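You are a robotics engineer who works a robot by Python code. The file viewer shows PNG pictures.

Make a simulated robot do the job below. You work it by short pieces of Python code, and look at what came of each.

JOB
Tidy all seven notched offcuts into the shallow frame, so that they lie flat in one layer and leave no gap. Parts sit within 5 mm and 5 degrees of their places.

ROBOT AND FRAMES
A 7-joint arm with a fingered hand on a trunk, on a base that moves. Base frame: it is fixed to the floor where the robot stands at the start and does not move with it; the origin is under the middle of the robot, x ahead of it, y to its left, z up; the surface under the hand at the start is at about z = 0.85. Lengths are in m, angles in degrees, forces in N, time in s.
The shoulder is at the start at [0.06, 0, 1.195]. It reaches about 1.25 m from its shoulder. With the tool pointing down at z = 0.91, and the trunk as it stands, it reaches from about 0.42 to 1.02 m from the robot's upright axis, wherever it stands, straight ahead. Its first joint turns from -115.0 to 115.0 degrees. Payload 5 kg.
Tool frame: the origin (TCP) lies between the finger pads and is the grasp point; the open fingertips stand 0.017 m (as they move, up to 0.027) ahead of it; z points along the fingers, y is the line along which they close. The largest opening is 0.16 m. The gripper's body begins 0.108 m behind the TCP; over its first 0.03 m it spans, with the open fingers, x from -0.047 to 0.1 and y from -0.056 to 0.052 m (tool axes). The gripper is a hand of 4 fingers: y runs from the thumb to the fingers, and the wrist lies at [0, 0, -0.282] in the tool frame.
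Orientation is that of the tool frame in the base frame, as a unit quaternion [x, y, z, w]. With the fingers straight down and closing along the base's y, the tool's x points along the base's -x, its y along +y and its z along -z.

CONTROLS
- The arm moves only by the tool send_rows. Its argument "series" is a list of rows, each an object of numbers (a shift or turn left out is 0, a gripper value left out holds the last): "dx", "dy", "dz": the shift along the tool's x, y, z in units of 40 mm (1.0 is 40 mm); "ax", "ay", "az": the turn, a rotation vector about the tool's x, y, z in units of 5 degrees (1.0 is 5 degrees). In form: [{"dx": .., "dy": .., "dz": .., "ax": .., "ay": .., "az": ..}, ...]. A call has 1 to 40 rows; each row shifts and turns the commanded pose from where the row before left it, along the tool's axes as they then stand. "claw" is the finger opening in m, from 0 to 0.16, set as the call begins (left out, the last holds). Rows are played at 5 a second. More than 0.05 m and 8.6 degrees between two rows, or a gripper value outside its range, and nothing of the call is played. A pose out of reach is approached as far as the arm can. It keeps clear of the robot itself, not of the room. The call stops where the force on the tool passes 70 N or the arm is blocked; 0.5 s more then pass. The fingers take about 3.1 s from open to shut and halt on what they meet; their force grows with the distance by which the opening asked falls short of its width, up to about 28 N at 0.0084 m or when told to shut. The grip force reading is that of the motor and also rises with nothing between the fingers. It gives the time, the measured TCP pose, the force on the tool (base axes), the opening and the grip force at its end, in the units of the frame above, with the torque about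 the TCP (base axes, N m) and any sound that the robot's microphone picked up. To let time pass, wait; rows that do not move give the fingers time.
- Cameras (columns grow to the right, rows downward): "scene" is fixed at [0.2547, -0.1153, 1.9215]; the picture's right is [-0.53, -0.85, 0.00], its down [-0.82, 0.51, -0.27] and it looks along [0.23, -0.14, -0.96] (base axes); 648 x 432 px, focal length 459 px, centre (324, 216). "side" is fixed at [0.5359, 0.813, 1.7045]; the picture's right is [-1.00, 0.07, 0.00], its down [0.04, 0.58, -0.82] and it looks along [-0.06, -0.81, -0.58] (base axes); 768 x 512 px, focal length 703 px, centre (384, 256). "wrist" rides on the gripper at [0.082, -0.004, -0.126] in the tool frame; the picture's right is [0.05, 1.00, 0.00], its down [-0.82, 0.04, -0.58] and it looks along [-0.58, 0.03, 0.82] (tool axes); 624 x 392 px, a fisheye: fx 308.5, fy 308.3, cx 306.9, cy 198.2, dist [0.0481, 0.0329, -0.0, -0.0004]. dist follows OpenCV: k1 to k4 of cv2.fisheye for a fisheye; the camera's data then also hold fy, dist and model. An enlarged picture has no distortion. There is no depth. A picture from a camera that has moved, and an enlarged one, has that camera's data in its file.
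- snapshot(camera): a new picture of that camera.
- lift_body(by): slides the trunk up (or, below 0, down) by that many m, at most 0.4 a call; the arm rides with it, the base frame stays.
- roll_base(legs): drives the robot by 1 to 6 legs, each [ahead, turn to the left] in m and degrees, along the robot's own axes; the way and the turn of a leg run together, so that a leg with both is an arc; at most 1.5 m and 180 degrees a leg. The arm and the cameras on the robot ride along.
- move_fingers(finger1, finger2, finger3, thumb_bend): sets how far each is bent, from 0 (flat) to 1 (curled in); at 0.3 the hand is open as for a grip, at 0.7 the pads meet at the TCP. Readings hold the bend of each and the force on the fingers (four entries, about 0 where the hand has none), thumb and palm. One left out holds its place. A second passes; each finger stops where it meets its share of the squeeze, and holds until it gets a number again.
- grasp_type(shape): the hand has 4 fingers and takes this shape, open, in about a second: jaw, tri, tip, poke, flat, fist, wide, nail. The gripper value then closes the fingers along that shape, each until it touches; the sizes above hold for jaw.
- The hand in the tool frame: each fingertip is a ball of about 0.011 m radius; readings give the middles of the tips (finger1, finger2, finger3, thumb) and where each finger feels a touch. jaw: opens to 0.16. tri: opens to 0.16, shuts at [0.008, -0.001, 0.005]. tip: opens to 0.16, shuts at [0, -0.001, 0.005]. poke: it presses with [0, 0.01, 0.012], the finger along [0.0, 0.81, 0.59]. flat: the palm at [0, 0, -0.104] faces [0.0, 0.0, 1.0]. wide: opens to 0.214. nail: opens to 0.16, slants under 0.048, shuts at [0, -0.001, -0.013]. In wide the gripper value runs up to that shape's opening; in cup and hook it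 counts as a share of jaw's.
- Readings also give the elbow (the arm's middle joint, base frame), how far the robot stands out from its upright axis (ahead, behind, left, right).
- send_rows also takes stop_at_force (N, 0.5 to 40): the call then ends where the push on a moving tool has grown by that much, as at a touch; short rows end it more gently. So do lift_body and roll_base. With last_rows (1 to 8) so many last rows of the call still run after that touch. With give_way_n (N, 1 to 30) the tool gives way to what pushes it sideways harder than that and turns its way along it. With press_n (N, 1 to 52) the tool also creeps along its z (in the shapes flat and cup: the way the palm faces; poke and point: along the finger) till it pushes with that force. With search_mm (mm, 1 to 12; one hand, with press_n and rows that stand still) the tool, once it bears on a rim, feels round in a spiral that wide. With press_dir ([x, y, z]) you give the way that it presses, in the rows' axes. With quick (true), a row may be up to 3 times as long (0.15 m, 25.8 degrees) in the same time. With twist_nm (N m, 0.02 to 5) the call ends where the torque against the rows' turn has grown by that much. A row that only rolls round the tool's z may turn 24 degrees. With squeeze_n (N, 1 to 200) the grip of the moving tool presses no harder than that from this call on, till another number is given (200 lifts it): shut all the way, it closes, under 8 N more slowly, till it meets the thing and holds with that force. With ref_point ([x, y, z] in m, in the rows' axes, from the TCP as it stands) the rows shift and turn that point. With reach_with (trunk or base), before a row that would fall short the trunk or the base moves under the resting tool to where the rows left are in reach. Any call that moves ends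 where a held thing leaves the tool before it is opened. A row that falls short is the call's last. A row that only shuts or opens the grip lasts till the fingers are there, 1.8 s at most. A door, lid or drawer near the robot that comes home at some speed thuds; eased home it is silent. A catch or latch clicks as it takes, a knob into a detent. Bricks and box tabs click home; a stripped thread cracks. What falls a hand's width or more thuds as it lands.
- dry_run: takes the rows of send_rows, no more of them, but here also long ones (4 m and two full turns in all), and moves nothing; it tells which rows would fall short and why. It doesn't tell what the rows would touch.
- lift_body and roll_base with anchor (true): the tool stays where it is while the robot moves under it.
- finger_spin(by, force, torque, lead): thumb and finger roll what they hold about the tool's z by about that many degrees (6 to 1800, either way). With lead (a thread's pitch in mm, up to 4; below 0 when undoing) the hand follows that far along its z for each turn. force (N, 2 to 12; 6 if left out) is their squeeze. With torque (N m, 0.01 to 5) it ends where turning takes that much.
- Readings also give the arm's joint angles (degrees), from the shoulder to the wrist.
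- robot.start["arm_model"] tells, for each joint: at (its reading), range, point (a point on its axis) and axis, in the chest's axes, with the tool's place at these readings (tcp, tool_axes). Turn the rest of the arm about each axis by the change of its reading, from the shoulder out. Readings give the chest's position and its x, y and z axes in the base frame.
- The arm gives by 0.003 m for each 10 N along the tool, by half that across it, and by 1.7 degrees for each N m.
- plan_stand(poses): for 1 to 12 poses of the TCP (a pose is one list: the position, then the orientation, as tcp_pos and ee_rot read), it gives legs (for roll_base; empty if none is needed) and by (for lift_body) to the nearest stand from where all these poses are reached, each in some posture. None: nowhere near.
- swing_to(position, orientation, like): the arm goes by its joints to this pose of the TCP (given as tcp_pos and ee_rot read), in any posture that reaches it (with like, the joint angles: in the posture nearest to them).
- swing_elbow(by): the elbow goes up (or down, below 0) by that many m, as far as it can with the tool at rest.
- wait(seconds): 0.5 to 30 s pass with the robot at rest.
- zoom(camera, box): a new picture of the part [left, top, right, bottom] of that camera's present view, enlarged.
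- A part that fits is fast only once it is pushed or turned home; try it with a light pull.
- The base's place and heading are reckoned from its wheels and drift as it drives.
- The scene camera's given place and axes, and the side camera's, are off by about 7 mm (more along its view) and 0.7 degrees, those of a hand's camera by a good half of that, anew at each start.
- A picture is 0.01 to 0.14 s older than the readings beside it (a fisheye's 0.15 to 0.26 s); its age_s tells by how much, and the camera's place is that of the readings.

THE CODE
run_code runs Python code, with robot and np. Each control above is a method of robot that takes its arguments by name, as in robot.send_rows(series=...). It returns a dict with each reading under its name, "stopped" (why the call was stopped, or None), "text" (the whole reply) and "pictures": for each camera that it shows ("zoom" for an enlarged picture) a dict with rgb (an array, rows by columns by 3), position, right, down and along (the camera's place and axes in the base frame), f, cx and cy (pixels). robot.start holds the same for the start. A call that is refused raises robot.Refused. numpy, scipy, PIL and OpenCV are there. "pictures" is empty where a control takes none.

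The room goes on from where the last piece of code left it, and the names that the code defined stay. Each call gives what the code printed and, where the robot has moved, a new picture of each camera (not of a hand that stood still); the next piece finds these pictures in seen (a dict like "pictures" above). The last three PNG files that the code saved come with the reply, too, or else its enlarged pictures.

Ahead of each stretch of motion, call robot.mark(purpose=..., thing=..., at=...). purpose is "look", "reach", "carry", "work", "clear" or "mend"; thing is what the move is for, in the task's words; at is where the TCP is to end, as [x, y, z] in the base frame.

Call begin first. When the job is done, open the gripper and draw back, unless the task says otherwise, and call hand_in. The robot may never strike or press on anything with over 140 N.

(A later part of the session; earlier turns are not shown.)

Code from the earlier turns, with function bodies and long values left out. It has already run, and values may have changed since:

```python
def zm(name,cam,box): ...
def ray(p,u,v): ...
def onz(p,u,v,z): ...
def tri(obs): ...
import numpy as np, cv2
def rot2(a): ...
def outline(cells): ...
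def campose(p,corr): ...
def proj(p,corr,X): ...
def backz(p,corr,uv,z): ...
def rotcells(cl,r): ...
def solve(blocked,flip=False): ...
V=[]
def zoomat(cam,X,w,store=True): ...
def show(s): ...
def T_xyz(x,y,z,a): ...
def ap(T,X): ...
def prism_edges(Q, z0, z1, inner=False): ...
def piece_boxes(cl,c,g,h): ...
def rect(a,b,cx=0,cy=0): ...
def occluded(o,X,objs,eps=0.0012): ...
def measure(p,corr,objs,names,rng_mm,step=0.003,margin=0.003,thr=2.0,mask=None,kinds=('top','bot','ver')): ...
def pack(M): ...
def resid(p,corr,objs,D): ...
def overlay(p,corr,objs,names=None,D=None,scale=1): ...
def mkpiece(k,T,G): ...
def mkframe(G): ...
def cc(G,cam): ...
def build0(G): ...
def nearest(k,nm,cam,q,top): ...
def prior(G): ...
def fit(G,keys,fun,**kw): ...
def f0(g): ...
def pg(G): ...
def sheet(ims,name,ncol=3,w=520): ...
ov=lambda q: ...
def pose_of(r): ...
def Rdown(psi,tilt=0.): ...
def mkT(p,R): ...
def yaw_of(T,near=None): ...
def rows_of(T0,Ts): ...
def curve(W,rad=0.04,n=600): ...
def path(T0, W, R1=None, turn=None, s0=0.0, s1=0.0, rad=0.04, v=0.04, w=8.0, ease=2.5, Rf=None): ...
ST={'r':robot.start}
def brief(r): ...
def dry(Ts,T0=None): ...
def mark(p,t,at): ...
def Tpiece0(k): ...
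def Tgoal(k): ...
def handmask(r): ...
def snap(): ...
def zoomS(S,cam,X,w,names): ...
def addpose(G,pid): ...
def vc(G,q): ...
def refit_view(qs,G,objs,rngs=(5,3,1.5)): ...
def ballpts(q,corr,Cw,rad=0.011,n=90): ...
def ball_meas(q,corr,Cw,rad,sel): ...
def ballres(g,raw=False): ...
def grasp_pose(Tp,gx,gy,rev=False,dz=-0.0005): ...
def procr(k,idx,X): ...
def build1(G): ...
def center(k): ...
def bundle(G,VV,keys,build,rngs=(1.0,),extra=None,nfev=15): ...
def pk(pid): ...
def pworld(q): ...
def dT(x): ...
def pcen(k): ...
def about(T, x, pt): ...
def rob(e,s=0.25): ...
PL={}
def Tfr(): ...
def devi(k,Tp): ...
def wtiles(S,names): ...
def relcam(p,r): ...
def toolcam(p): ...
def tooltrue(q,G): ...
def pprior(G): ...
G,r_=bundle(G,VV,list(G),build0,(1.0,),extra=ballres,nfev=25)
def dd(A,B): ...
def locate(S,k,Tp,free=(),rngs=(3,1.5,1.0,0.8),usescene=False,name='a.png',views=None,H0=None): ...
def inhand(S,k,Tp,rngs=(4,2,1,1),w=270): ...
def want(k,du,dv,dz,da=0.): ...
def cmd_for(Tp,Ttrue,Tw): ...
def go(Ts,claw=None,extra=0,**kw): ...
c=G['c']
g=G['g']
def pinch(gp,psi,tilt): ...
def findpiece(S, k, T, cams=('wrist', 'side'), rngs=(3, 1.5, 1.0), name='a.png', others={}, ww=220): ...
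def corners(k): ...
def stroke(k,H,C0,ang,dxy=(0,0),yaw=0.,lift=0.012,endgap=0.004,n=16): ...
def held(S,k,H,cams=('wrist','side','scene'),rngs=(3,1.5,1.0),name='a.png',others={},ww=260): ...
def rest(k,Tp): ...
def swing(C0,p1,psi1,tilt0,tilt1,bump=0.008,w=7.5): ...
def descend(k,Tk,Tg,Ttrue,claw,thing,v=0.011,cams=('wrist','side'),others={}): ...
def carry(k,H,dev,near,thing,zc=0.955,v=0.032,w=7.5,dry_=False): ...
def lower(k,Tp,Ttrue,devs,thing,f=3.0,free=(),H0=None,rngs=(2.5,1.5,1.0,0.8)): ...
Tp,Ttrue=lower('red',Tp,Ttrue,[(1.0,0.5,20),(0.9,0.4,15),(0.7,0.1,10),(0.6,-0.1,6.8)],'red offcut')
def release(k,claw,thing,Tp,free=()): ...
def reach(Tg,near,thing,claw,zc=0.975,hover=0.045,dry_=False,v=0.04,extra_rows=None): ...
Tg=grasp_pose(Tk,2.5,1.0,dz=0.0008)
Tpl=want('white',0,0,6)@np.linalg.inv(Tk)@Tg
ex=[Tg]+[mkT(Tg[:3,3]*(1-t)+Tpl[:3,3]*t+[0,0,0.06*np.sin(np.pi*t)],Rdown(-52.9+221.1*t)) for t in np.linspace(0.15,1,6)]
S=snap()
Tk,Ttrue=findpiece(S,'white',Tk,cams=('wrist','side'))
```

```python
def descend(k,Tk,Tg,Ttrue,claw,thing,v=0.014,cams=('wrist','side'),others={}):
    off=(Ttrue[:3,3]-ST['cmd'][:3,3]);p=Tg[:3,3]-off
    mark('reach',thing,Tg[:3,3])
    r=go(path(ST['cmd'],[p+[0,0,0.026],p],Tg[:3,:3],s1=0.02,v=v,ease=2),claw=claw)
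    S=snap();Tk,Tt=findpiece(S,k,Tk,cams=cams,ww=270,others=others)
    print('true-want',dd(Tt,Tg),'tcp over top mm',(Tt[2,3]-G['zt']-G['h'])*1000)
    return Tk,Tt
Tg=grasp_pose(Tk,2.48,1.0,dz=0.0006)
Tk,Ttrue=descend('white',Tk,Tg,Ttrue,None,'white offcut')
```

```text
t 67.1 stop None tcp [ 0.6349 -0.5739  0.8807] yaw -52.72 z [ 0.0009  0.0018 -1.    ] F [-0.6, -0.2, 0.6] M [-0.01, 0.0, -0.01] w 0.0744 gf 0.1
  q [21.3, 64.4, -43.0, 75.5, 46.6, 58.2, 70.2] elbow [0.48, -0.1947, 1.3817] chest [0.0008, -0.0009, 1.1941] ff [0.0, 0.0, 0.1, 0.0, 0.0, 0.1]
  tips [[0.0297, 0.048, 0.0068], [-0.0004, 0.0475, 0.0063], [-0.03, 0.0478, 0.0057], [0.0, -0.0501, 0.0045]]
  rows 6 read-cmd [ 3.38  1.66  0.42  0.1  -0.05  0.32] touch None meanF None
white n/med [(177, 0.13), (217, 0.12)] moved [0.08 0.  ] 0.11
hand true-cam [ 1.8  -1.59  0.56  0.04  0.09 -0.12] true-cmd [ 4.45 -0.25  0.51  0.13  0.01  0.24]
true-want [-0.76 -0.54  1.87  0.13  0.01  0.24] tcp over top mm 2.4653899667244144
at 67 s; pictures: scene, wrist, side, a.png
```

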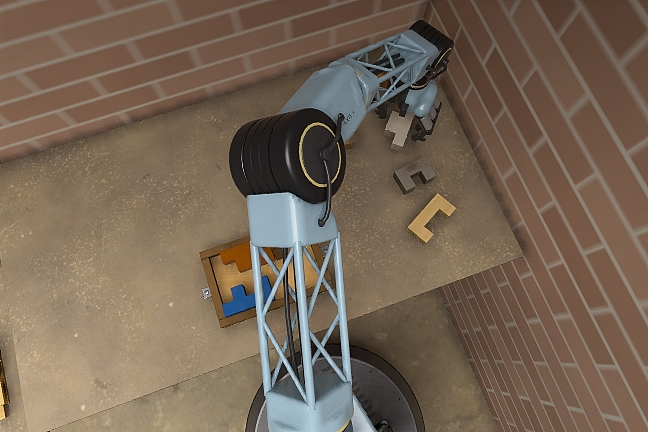

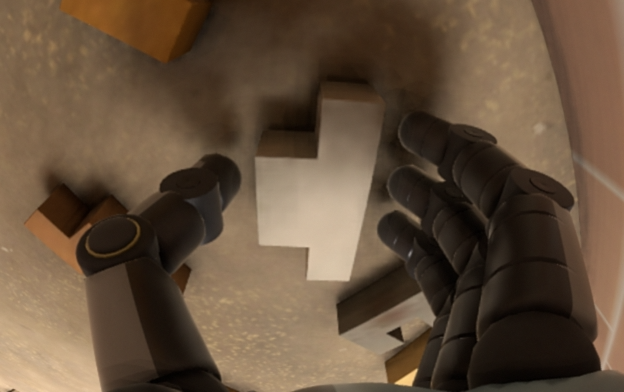

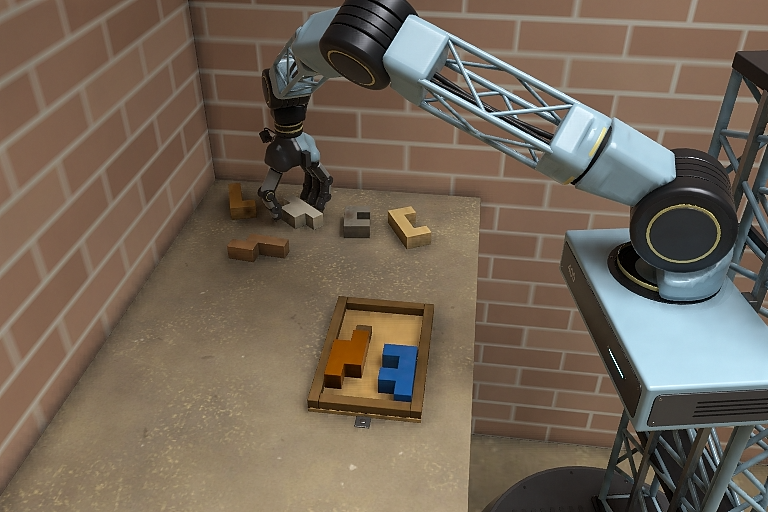

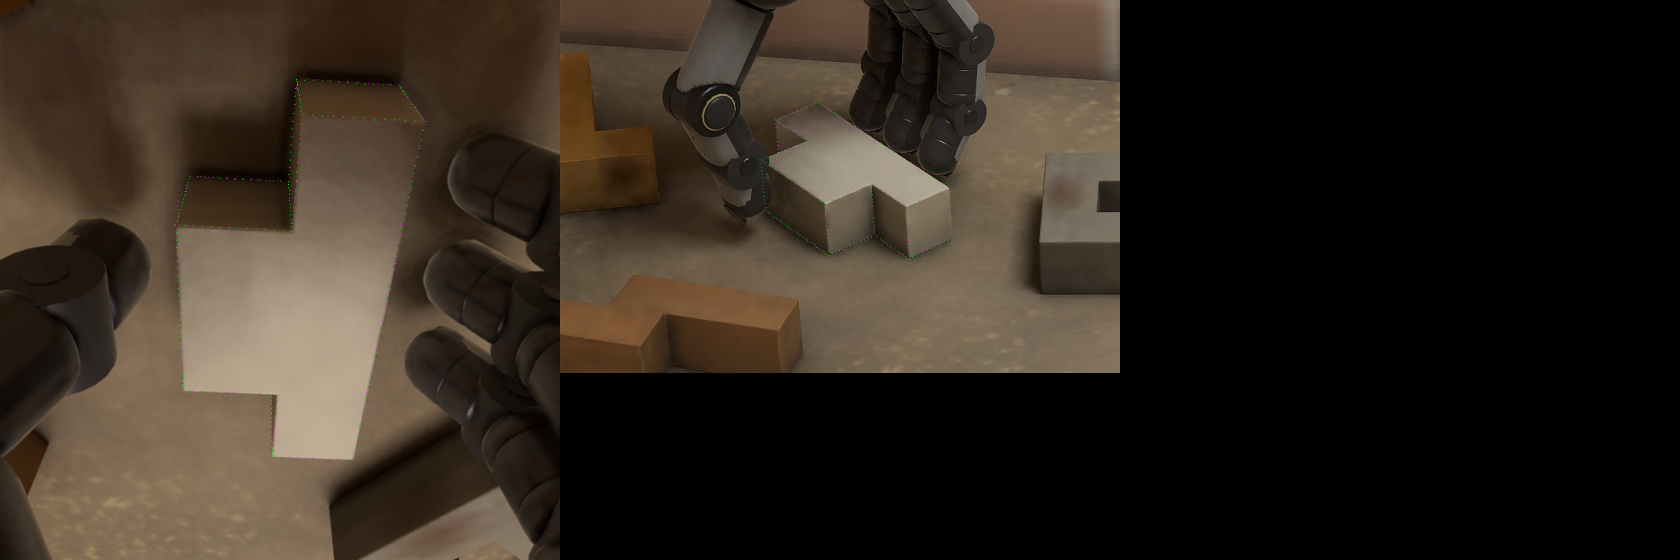

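```python
def grip(k,Tk,Ttrue,thing,dzwant=0.0007,sq=14,others={},cams=('wrist','side')):
    e=Ttrue[2,3]-G['zt']-G['h']-dzwant;mark('reach',thing,ST['cmd'][:3,3])
    if abs(e)>0.0009:
        C_=ST['cmd'].copy();C_[2,3]-=e;r=go([C_],claw=0.0,extra=5,squeeze_n=sq)
    else: r=go([],claw=0.0,extra=1,squeeze_n=sq)
    S=snap();Tk,Tt=findpiece(S,k,Tk,cams=cams,ww=270,others=others);H=np.linalg.inv(Tt)@Tk
    print('in tool',ap(H,pcen(k))[0]*1000,H[:3,2]);return H,r
H,r=grip('white',Tk,Ttrue,'white offcut')
```

```text
t 68.7 stop None tcp [ 0.6343 -0.5734  0.8795] yaw -52.72 z [ 0.0009  0.0018 -1.    ] F [0.3, -0.5, -0.1] M [0.02, 0.0, 0.0] w 0.0525 gf 13.9
  q [21.4, 64.6, -42.9, 75.3, 46.6, 58.1, 70.3] elbow [0.4832, -0.195, 1.3784] chest [0.0007, -0.0009, 1.1941] ff [3.7, 3.7, 3.4, 0.0, 11.2, 0.0]
  tips [[0.0299, 0.0371, 0.0056], [-0.0005, 0.0366, 0.006], [-0.0297, 0.0372, 0.0059], [0.0, -0.0392, 0.0045]]
  rows 6 read-cmd [ 2.78  2.16  0.98  0.1  -0.05  0.32] touch [[0.0299, 0.0281, 0.0059], [-0.0001, 0.0272, 0.0061], [-0.0302, 0.0279, 0.0054], [0.0006, -0.0296, 0.0039]] meanF [0.19, -0.23, -0.08]
white n/med [(153, 0.09), (187, 0.17)] moved [-0.59 -0.9 ] -0.03
hand true-cam [ 2.58 -2.2  -0.26  0.01  0.11 -0.12] true-cmd [ 4.41 -1.32 -1.27  0.19  0.11  0.2 ]
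in tool [-14.2672  -0.7095  14.4835] [-0.0039 -0.0005 -1.    ]
at 69 s; pictures: scene, wrist, side, a.png
```

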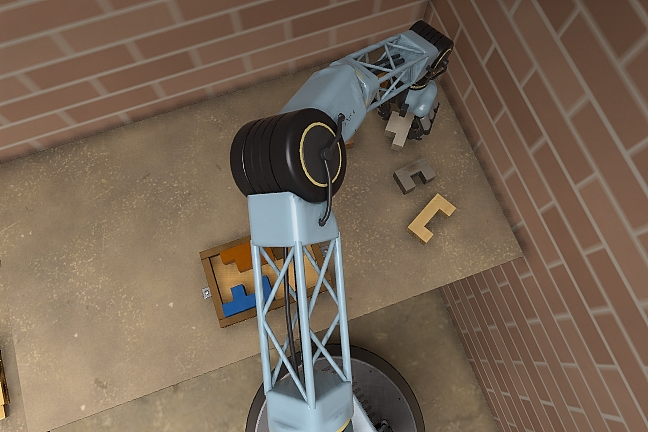

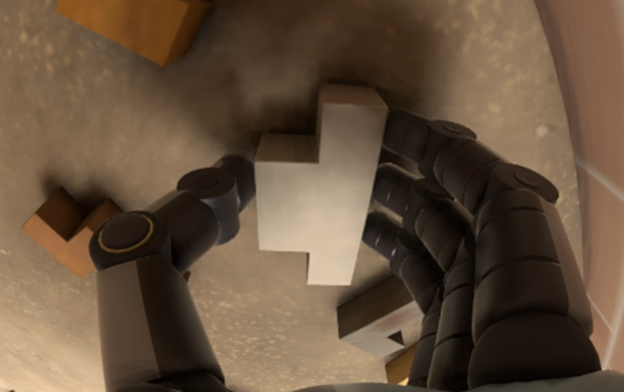

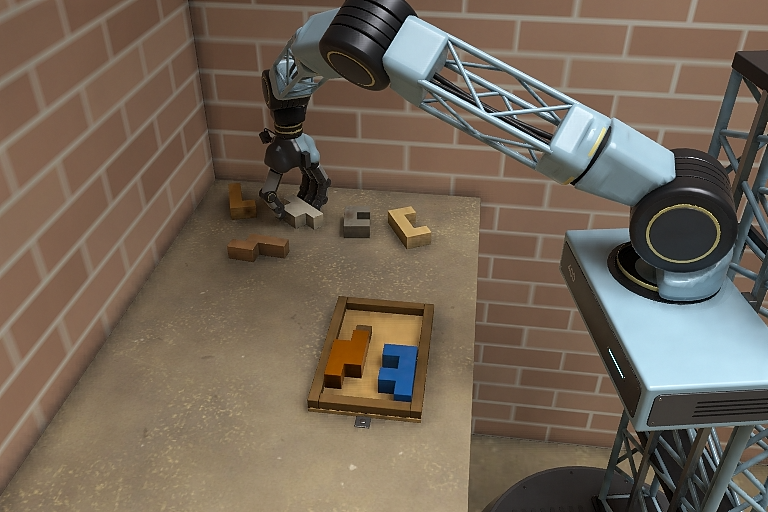

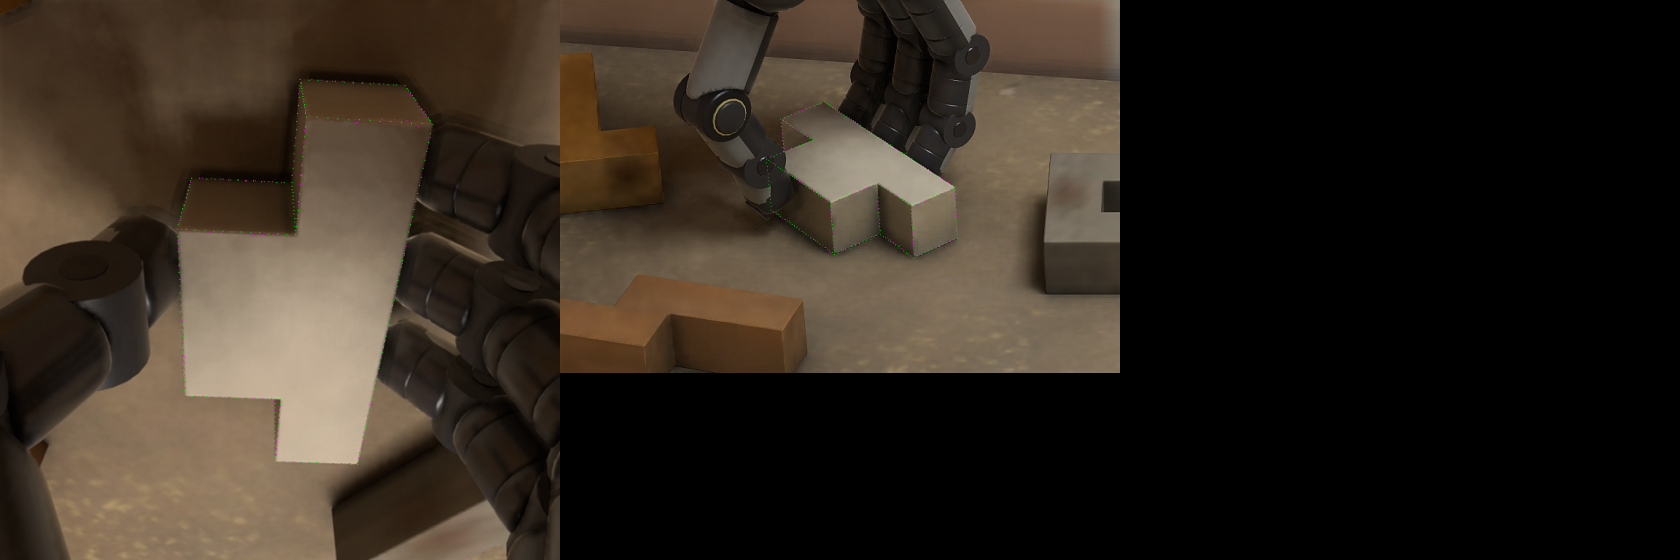

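```python
def carry(k,H,dev,near,thing,zc=0.955,v=0.032,w=7.8,off=(0.0005,0.001,-0.0003)):
    Th=want(k,*dev)@np.linalg.inv(H);T0=ST['cmd'];p0=T0[:3,3];p1=Th[:3,3]-np.array(off)
    A=path(T0,[[p0[0],p0[1],zc],[p1[0],p1[1],zc],p1],Th[:3,:3],turn=yaw_of(Th,near[1])-yaw_of(T0,near[0]),s0=0.04,s1=0.015,rad=0.035,v=v,w=w,ease=3)
    mark('carry',thing,(Tgoal(k)@np.linalg.inv(H))[:3,3]);return go(A)
r=carry('white',H,(3,-0.3,38),(-53,168),'white offcut',zc=0.965)
S=snap();Tp,Ttrue,qs=locate(S,'white',toolcam(S['wrist'])@H,free=['blue','red'],H0=H)
```

```text
t 76.0 stop None tcp [ 0.5003 -0.0051  0.9266] yaw 168.41 z [ 0.0062  0.0014 -1.    ] F [-0.1, -0.1, -1.0] M [0.01, -0.01, -0.01] w 0.0525 gf 13.8
  q [5.0, 24.6, 4.9, 136.3, -6.0, 18.9, -73.4] elbow [0.3047, -0.0185, 1.6293] chest [0.0004, -0.0, 1.1941] ff [4.8, 4.9, 4.0, 0.1, 13.5, 0.0]
  tips [[0.0297, 0.036, 0.0064], [-0.0002, 0.0362, 0.0062], [-0.0292, 0.0357, 0.0059], [0.0, -0.0392, 0.0045]]
  rows 34 read-cmd [ 0.44  0.7   1.19  0.15 -0.14  0.11] touch [[0.0297, 0.028, 0.0057], [0.0, 0.0276, 0.0052], [-0.0296, 0.0282, 0.0059], [0.0003, -0.0284, 0.0041]] meanF None
n/med [(383, 0.09), (560, 0.14), (38, 0.12), (99, 0.07), (460, 0.15)]
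hand true-cam [0.27 0.25 0.2  0.02 0.05 0.05] true-cmd [-0.72  0.99  1.13  0.21 -0.07  0.27]
white dev u,v,z mm / deg [ 3.39  0.93 39.12  0.2  -0.11  0.21] sd [0.08 0.11 0.17] in tool [-14.22  -0.18  14.8 ] [-0.0077  0.0014 -1.    ]
 placed blue [0.82 0.23 0.38]
 placed red [ 1.96 -0.62 -0.15]
at 76 s; pictures: scene, wrist, side, a.png
```

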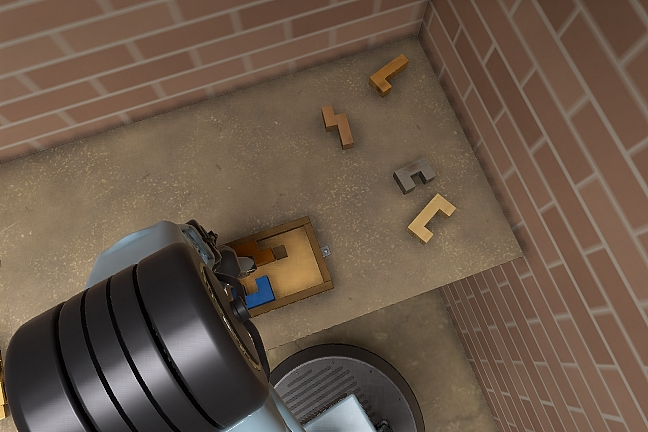

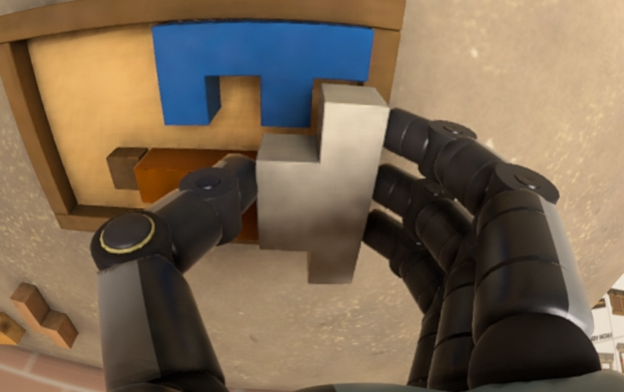

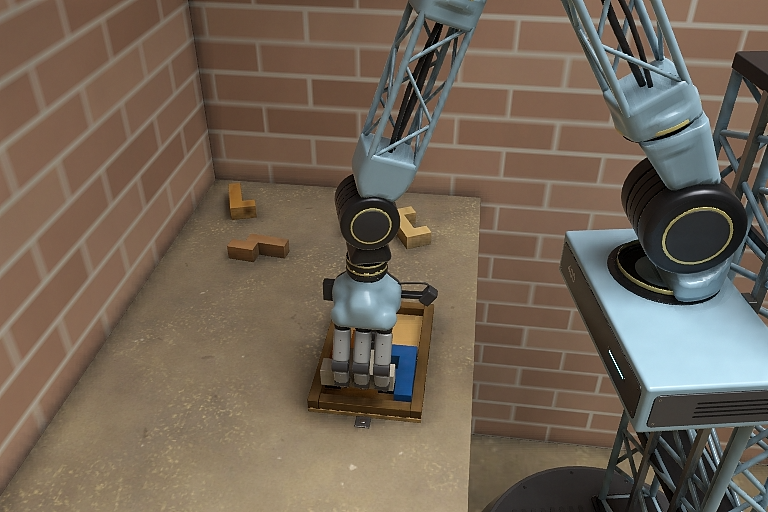

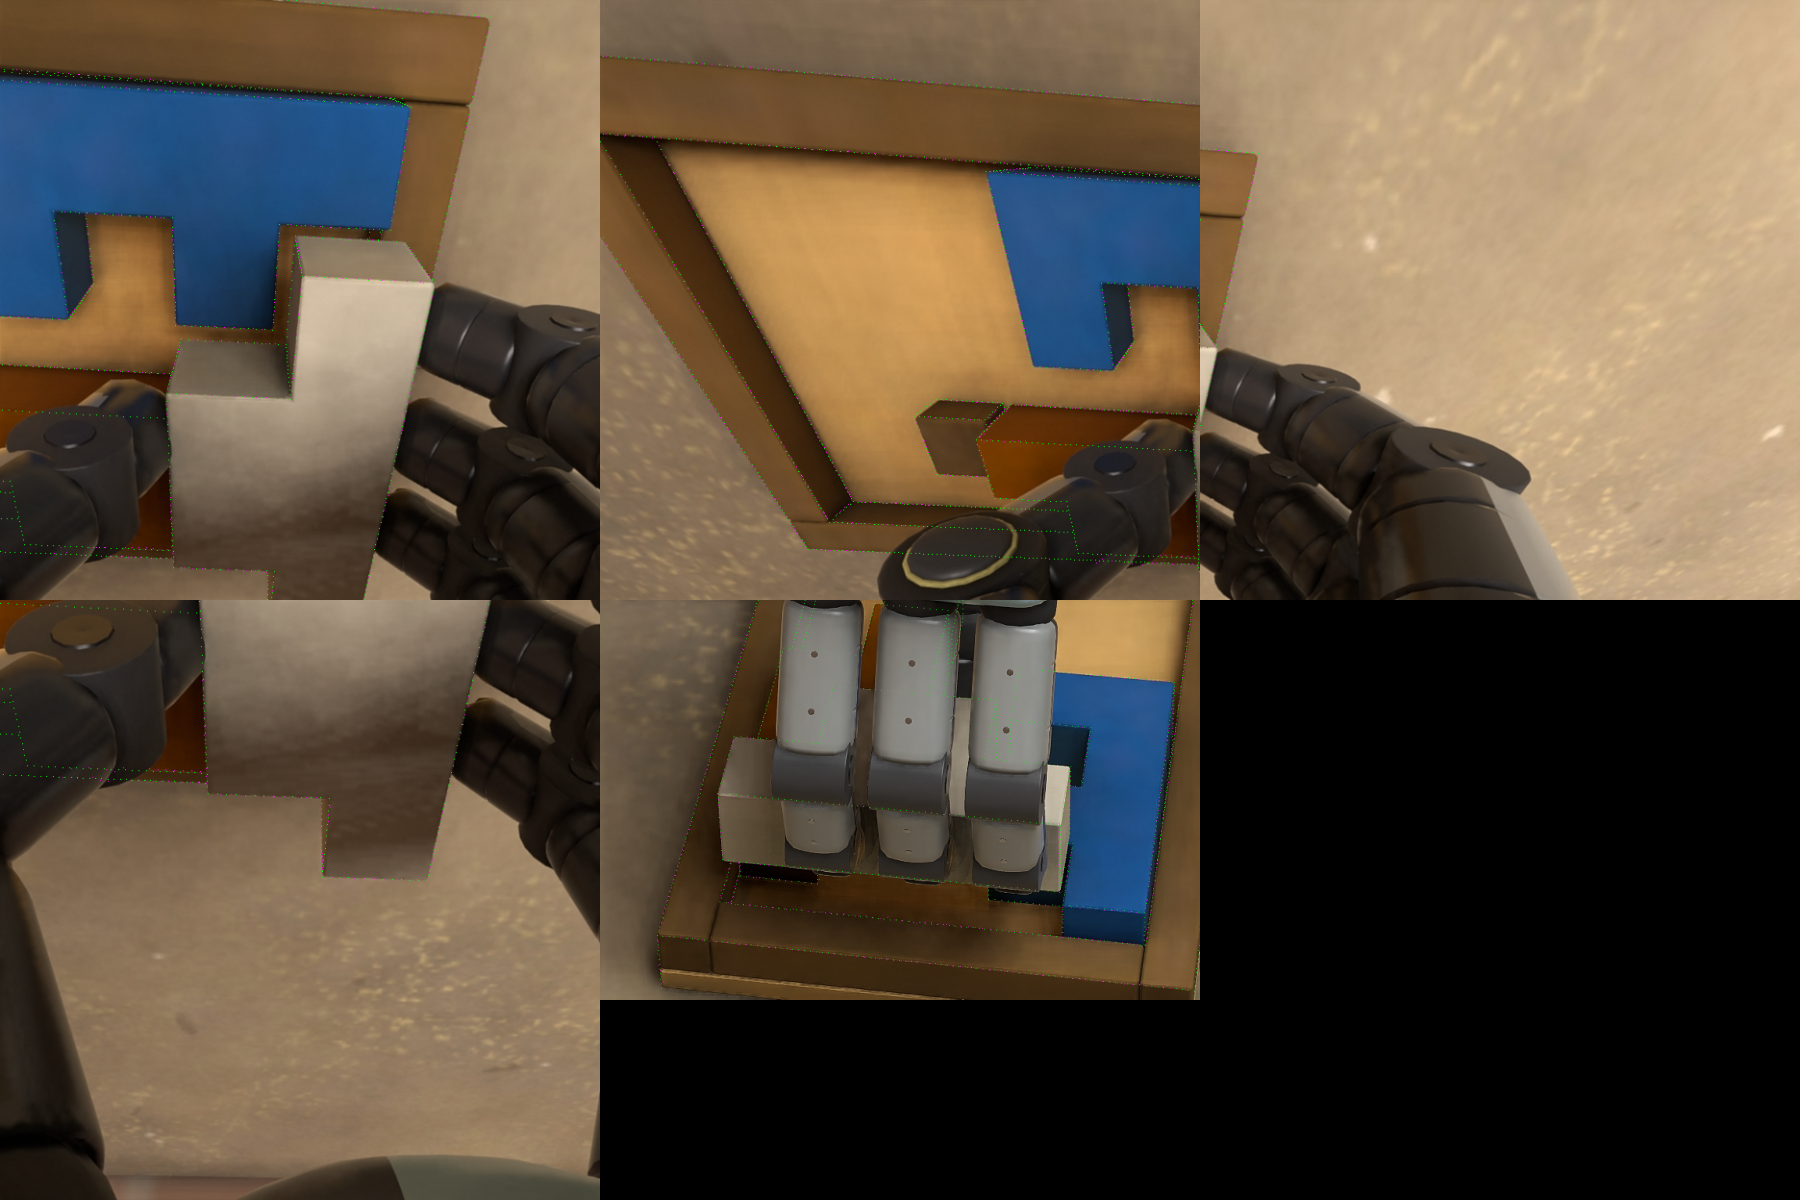

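```python
Tp,Ttrue=lower('white',Tp,Ttrue,[(2.8,-0.1,35),(2.7,-0.1,30),(2.4,-0.1,26),(0.8,0.1,23),(-0.2,0.1,20),(-0.2,0.1,17),(-0.2,0.1,13),(0,0,8.2)],'white offcut',f=3.0,free=['blue','red'])
```

```text
first step [ 0.86 -0.7  -4.17 -0.15 -0.17 -0.21]
t 78.4 stop stopped in row 8: the force on the tool changed by as much as was asked; the commanded pose now lies on the row's line, as far along as the tool got tcp [ 0.5002 -0.007   0.8948] yaw 168.41 z [ 0.0064  0.0034 -1.    ] F [-0.9, -0.4, 1.5] M [0.09, 0.04, 0.0] w 0.0525 gf 14.5
  q [4.9, 28.7, 4.2, 136.3, -6.8, 14.9, -73.1] elbow [0.3398, -0.0217, 1.6122] chest [0.0003, 0.0001, 1.1941] ff [5.6, 5.0, 4.8, 0.0, 13.3, 0.1]
  tips [[0.0304, 0.0376, 0.006], [-0.0002, 0.0362, 0.0062], [-0.0292, 0.0357, 0.0059], [0.0, -0.0392, 0.0045]]
  rows 8 read-cmd [0.16 2.22 0.36 0.41 0.02 0.32] touch [[0.0308, 0.0297, 0.0094], [0.0011, 0.0294, 0.0082], [-0.0304, 0.0282, 0.0058], [0.0003, -0.0292, 0.0037]] meanF None
n/med [(281, 0.12), (415, 0.17), (62, 0.16), (148, 0.09), (346, 0.14)]
hand true-cam [-0.6   0.51  0.17  0.05  0.07  0.07] true-cmd [-1.13  1.28  0.59  0.47  0.19  0.44]
white dev u,v,z mm / deg [ 0.14  0.55  7.46 -0.02  0.33 -0.05] sd [0.11 0.13 0.19] in tool [-14.21  -0.34  14.47] [-0.0021  0.0109 -0.9999]
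 placed blue [0.47 0.16 0.1 ]
 placed red [ 0.75 -1.13 -0.38]
at 78 s; pictures: scene, wrist, side, a.png
```

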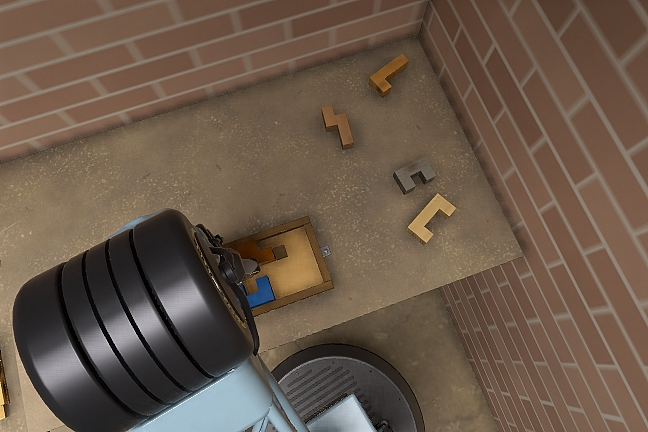

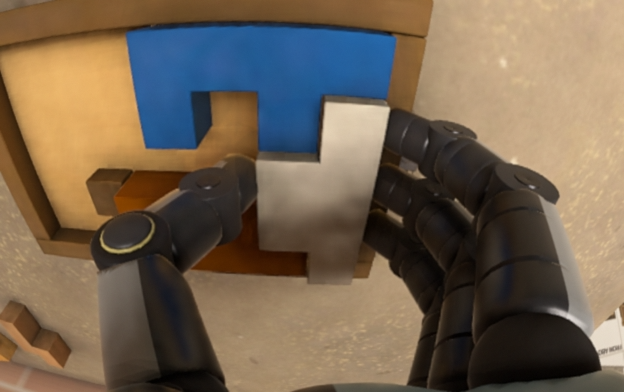

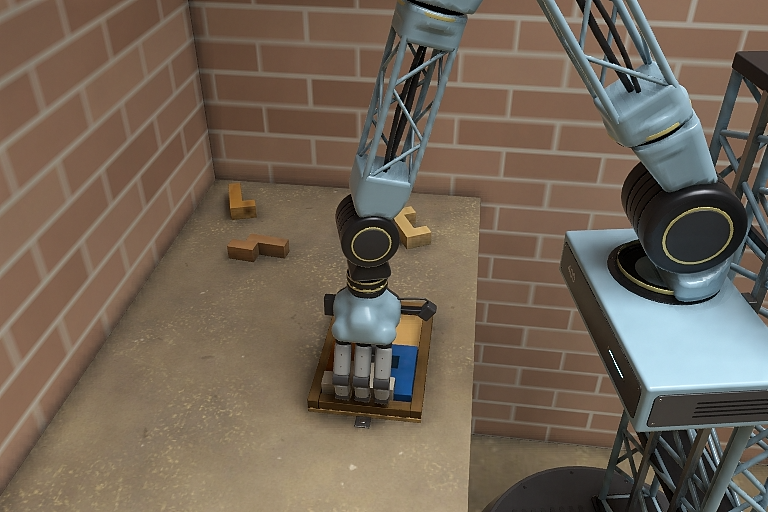

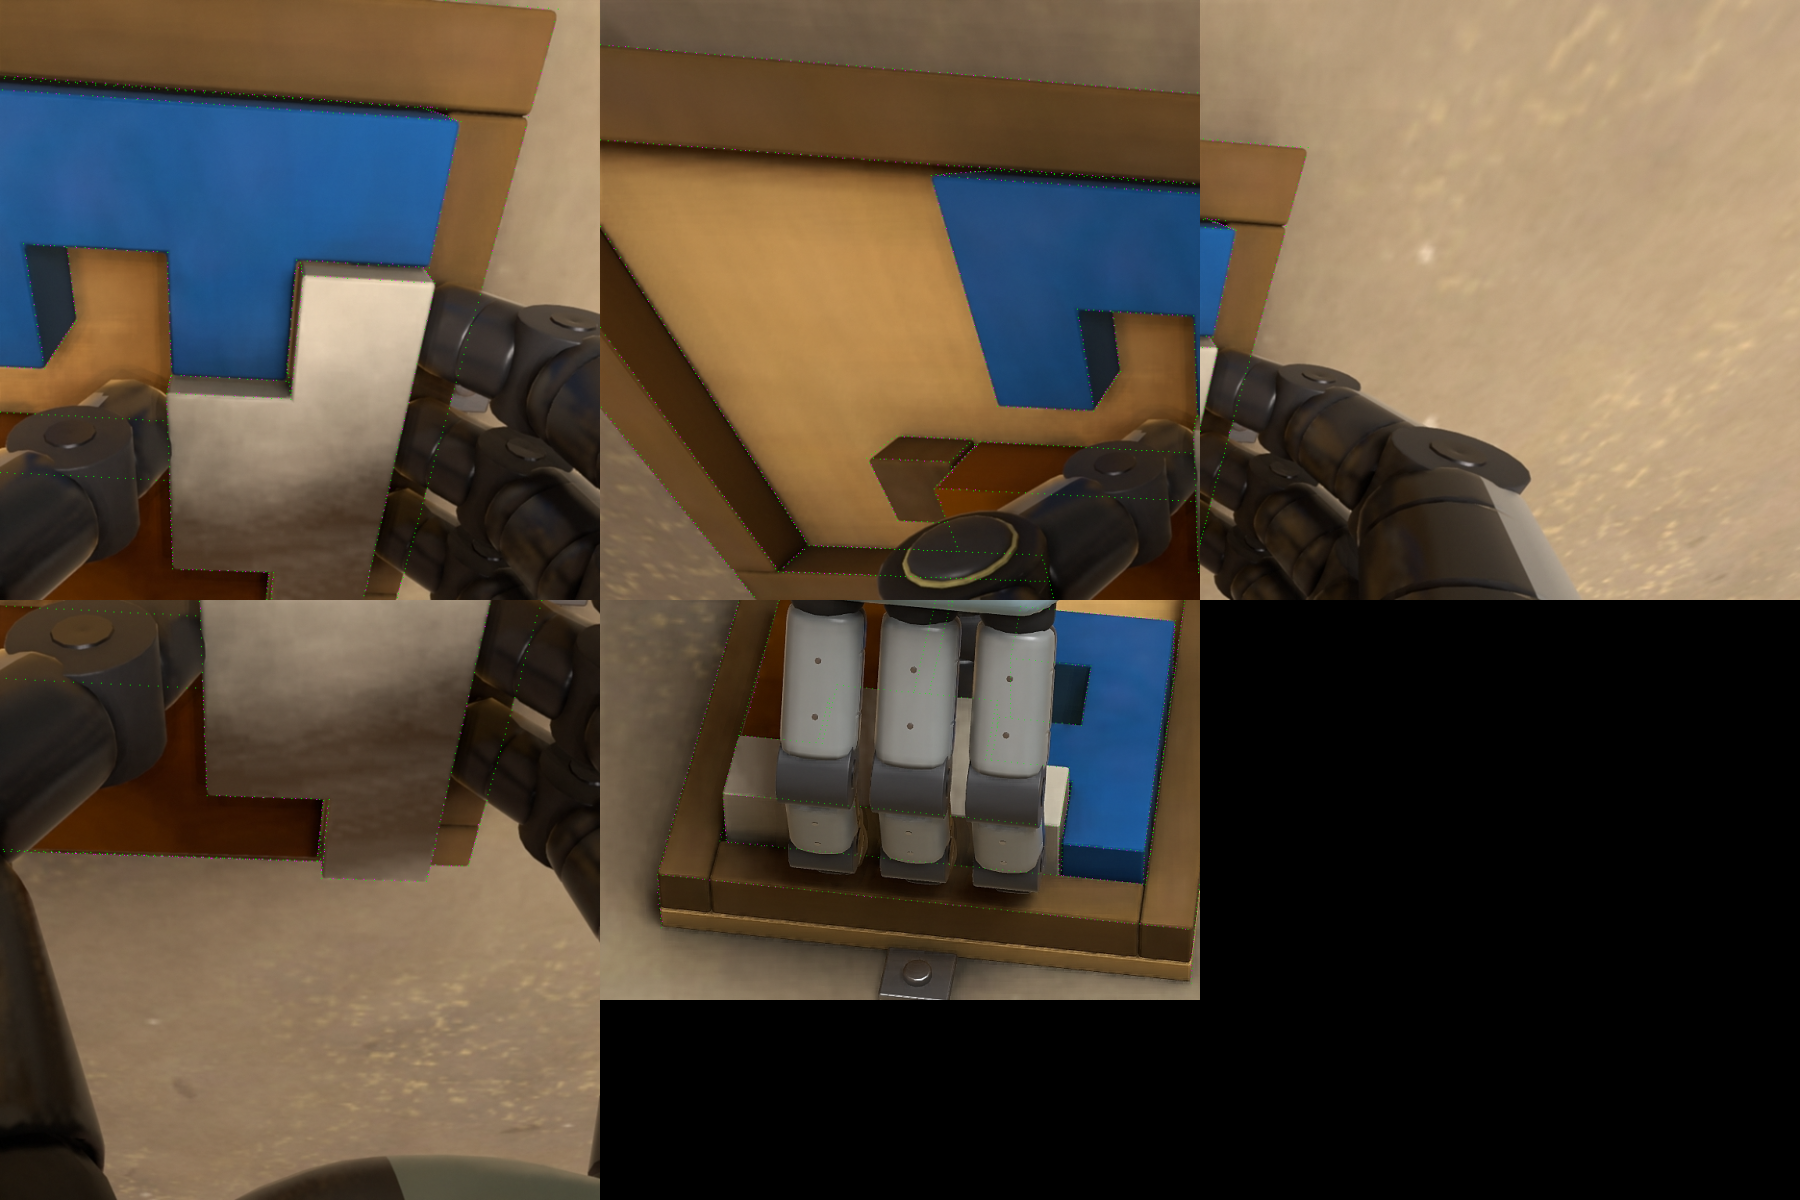

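```python
Ttrue=release('white',0.067,'white offcut',Tp,free=['blue','red'])
```

```text
t 80.1 stop None tcp [ 0.5004 -0.0068  0.8946] yaw 168.52 z [ 0.0082  0.0012 -1.    ] F [0.9, 1.6, 0.2] M [0.03, -0.03, 0.01] w 0.0689 gf 0.2
  q [4.6, 28.7, 4.0, 136.3, -6.9, 14.7, -72.9] elbow [0.3366, -0.0195, 1.6119] chest [0.0004, 0.0001, 1.1941] ff [0.5, 0.9, 0.1, 0.0, 0.0, 0.0]
  tips [[0.03, 0.0466, 0.0064], [0.0001, 0.0456, 0.0061], [-0.0305, 0.0436, 0.0057], [0.0001, -0.0456, 0.004]]
  rows 1 read-cmd [ 0.36  2.42  0.6   0.28 -0.08  0.43] touch [[0.0379, 0.0469, 0.0181], [0.0056, 0.0469, 0.0186], None, None] meanF [-0.2, -0.1, 0.82]
n/med [(317, 0.11), (400, 0.19), (54, 0.15), (192, 0.1), (412, 0.21)]
hand true-cam [-0.63  0.19  0.26  0.09  0.08  0.09] true-cmd [-1.06  1.14  0.44  0.4   0.11  0.47]
 placed white [-0.4   0.65  0.27]
 placed blue [0.12 0.53 0.27]
 placed red [ 1.29 -1.01 -0.06]
at 80 s; pictures: scene, wrist, side, a.png
```

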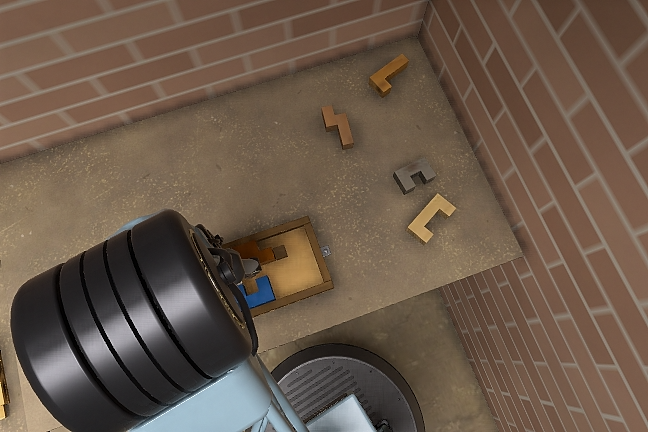

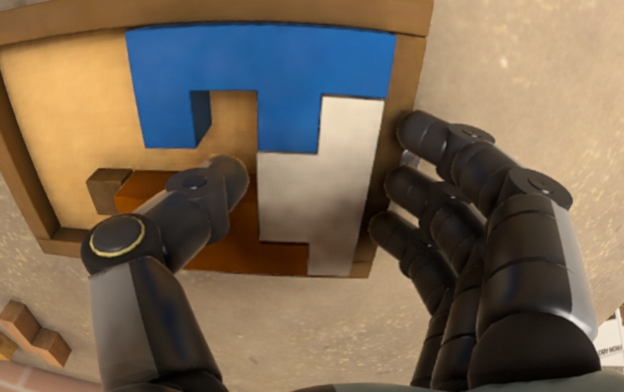

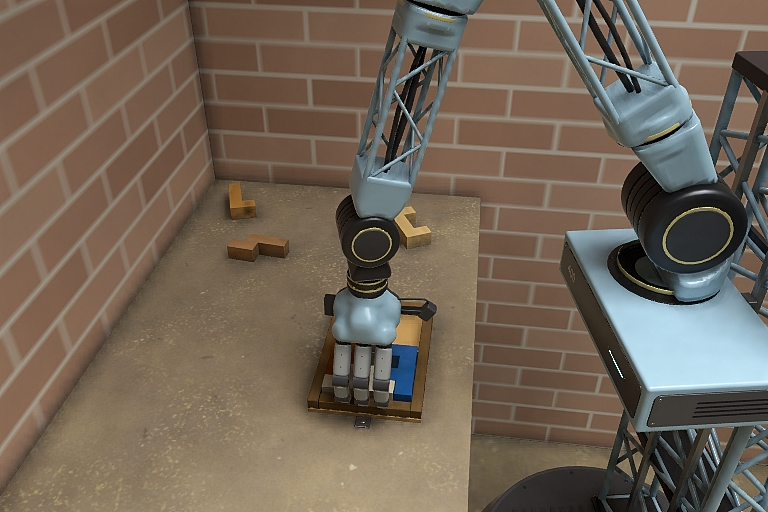

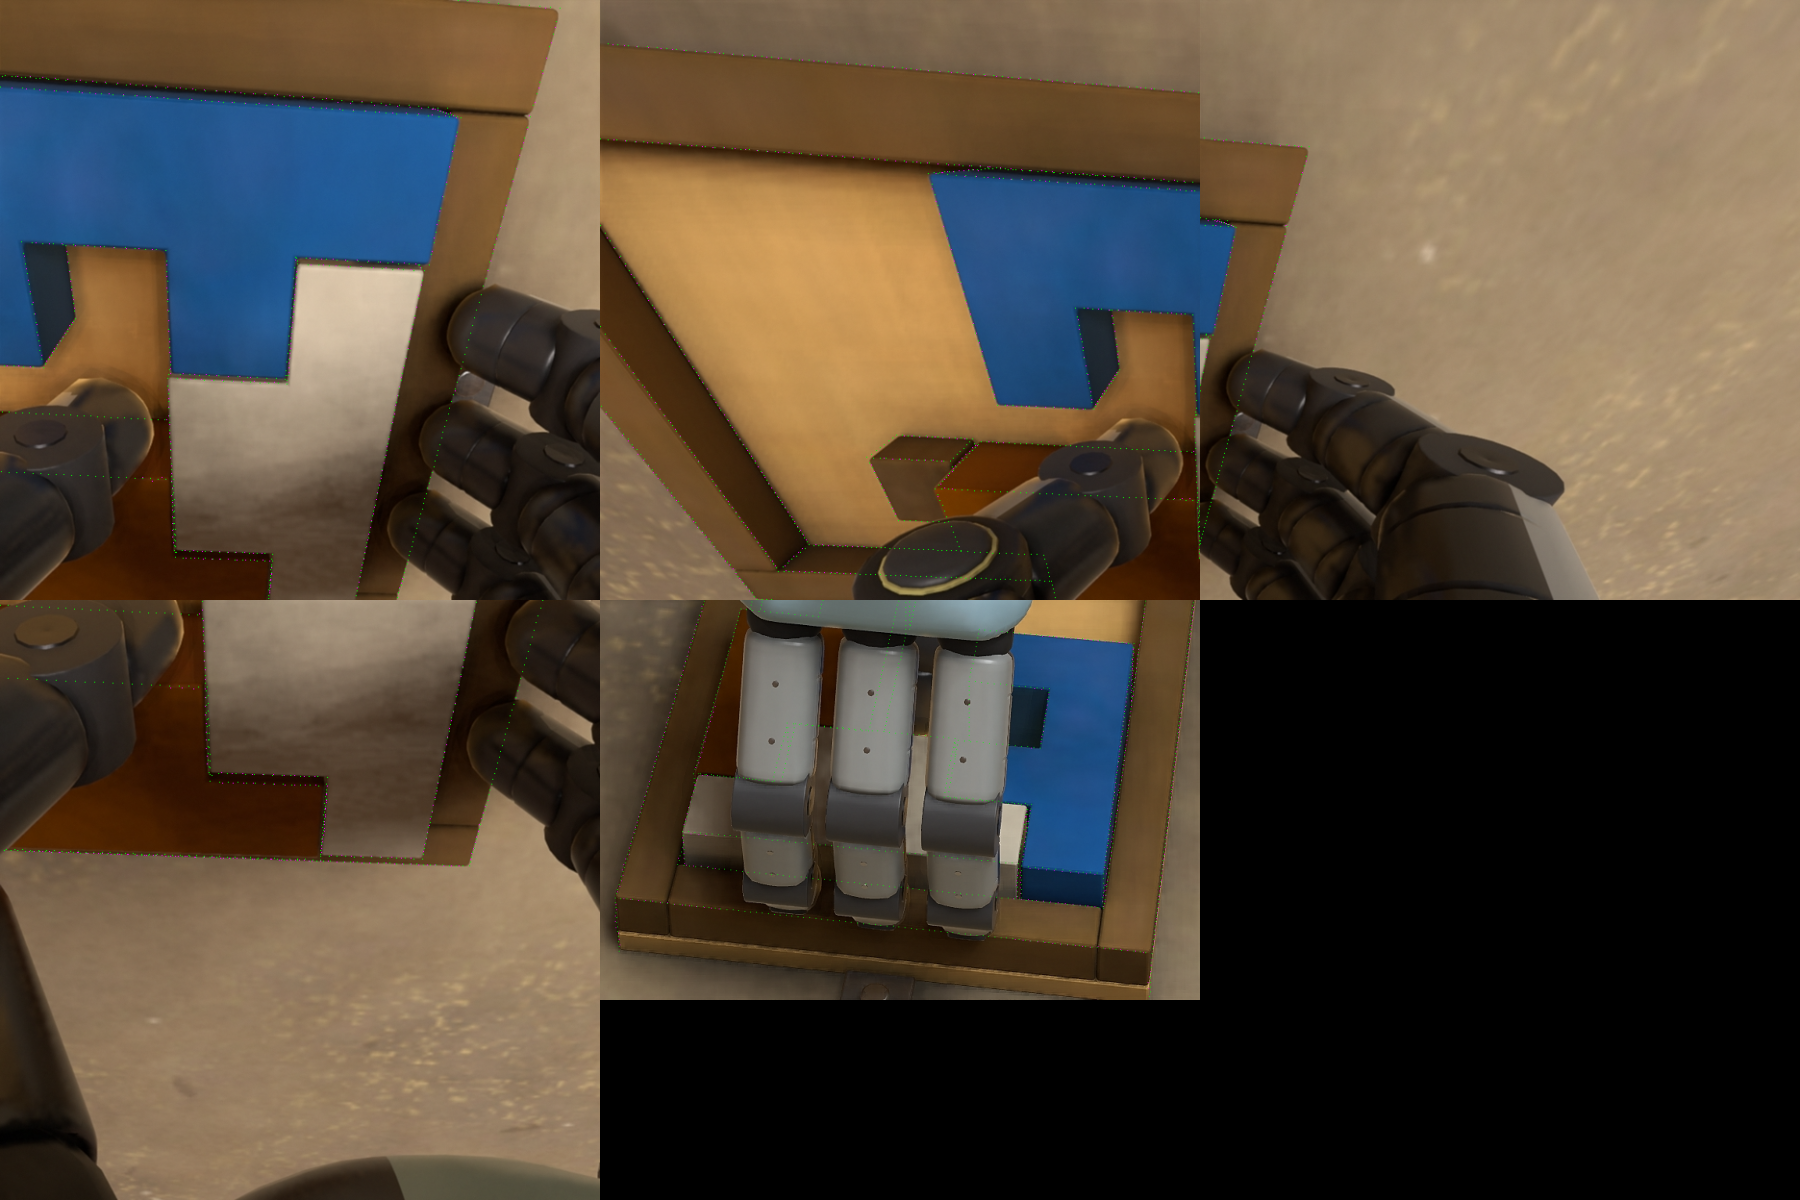

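```python
w1=backz(V[1],cc(G,'side'),np.array([[180,122],[600,151],[0,385]])*768/600,G['zt']);print(w1)
w2=backz(V[0],cc(G,'scene'),np.array([[445,31],[600,345],[0,167]])*648/600,G['zt']);print(w2)
def walld(X):
    X=np.atleast_2d(X)[:,:2];o=w1[0,:2];a=w1[1,:2]-o;a/=np.linalg.norm(a);b=w1[2,:2]-o;b/=np.linalg.norm(b)
    return np.c_[(X-o)@[a[1],-a[0]],(X-o)@[-b[1],b[0]]]
To=Tpiece0('orange');psi=np.degrees(G['orange_a'])+90
gpl=np.array([3.5*c,2*c-g-0.010,0.022]);gp=ap(To,gpl)[0]
Tg=pinch(gp,psi,-33);print(psi,Tg[:3,3])
print('wall distance: wrist, thumb knuckle, camera',walld(ap(Tg,[[0,0,-0.282],[0.015,-0.087,-0.045],[0.1,-0.02,-0.13]])))
hov=Tg[:3,3]-Tg[:3,2]*0.03+[0,0,0.03]
T0=ST['cmd'];p0=T0[:3,3]
A=path(T0,[[p0[0],p0[1],0.985],[hov[0]-0.02,hov[1]+0.03,0.985],hov],Tg[:3,:3],turn=psi-yaw_of(T0,168),s0=0.04,s1=0.02,rad=0.05,v=0.04,w=8.2,ease=3)
print(len(A),'min wall dist wrist',min(walld(ap(T,[0,0,-0.282]))[0,0] for T in A))
ps=np.array([0.715,-0.265,G['zt']+0.047])
B=[Tg,pinch(gp+[0,0,0.06],psi,-33),pinch((gp+ps)/2+[0,0,0.06],130,10),pinch(ps,70,57),pinch(ps,70,0),pinch(ps,70,-53),pinch(ps,70,37)]
print(robot.dry_run(series=rows_of(T0,A+B))['text'])
```

```text
[[ 0.8408 -0.7694  0.8473]
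 [ 0.6151 -0.7227  0.8473]
 [ 0.8943 -0.5154  0.8473]]
[[ 0.839  -0.7689  0.8473]
 [ 0.6543 -0.7309  0.8473]
 [ 0.8883 -0.5384  0.8473]]
187.81544329688876 [ 0.7327 -0.5922  0.8735]
wall distance: wrist, thumb knuckle, camera [[0.1002 0.2869]
 [0.0572 0.1479]
 [0.081  0.2812]]
22 min wall dist wrist 0.0947886594745212
every row is in reach
fingertips at the last pose, as now bent (base frame): [[0.769, -0.256, 0.913], [0.761, -0.278, 0.895], [0.75, -0.3, 0.877], [0.674, -0.248, 0.897]]
at 80 s; pictures: scene, wrist, side
```

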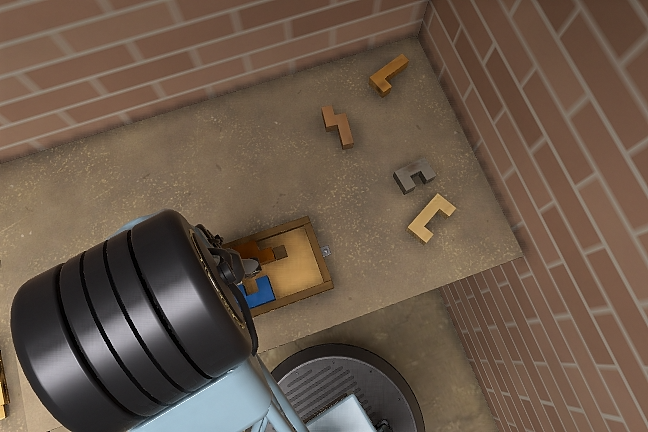

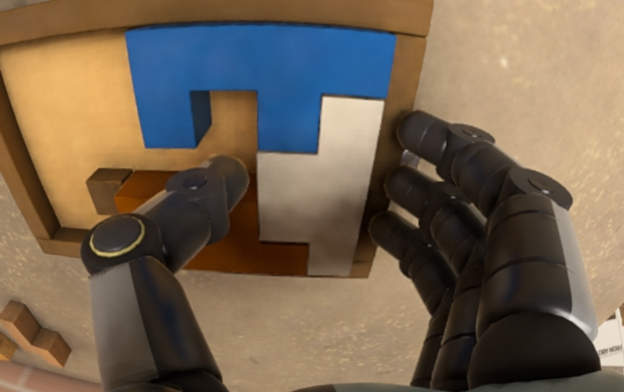

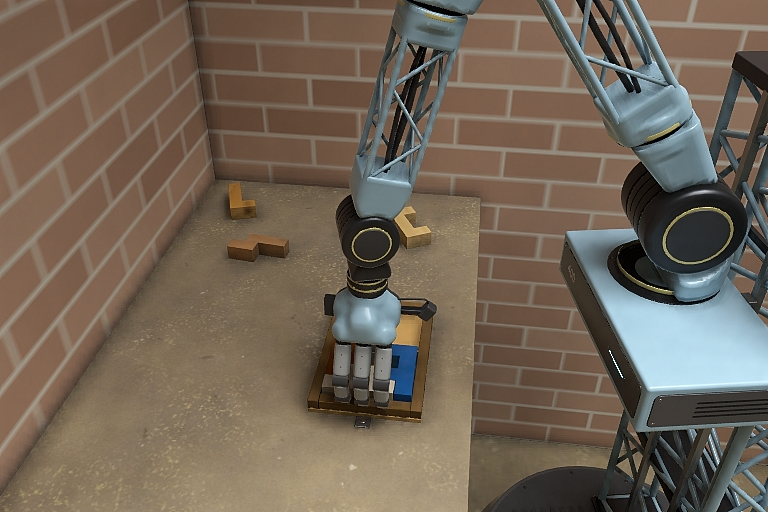

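```python
mark('reach','orange offcut',Tg[:3,3])
r=go(A)
r=robot.move_fingers(finger1=0.05,finger2=0.575,finger3=0.05,thumb_bend=0.575);ST['r']=r;brief(r);print(r['bend'])
S=snap();To,Ttrue=findpiece(S,'orange',To,cams=('wrist','side'),rngs=(5,3,1.5,1))
```

```text
t 85.0 stop None tcp [ 0.7207 -0.5924  0.9304] yaw 188.02 z [ 0.5369  0.076  -0.8402] F [-1.1, -0.7, 0.1] M [0.0, -0.01, 0.0] w 0.0676 gf 0.1
  q [71.7, 60.4, 36.5, 78.8, -3.7, 30.6, -151.2] elbow [0.2261, -0.4199, 1.411] chest [0.0005, -0.0001, 1.1951] ff [0.0, 0.1, 0.1, 0.1, 0.0, 0.1]
  tips [[0.0301, 0.0441, 0.0059], [-0.0002, 0.044, 0.0058], [-0.0294, 0.0439, 0.0056], [0.0001, -0.0456, 0.004]]
  rows 22 read-cmd [4.23 2.07 1.74 0.01 0.16 0.2 ] touch None meanF None
t 86.3 stop None tcp [ 0.7206 -0.5921  0.9307] yaw 188.02 z [ 0.5369  0.076  -0.8402] F [-0.8, 0.6, -0.8] M [0.02, 0.05, 0.03] w 0.0995 gf 0.0
  q [71.7, 60.3, 36.5, 78.9, -3.7, 30.5, -151.2] elbow [0.2241, -0.4192, 1.4095] chest [0.0005, 0.0, 1.1951] ff [0.0, 0.1, 0.0, 0.0, 0.1, 0.0]
  tips [[0.03, 0.072, 0.0046], [0.0002, 0.0373, 0.0058], [-0.0296, 0.0711, 0.0051], [0.0001, -0.0385, 0.0039]]
[0.39, 0.57, 0.4, 0.57]
orange n/med [(193, 0.12), (138, 0.14)] moved [-0.12  0.14] -0.14
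hand true-cam [-0.1   0.01 -1.23 -0.07  0.1  -0.05] true-cmd [ 1.13  0.7  -0.69 -0.06  0.26  0.19]
at 86 s; pictures: scene, wrist, side, a.png
```

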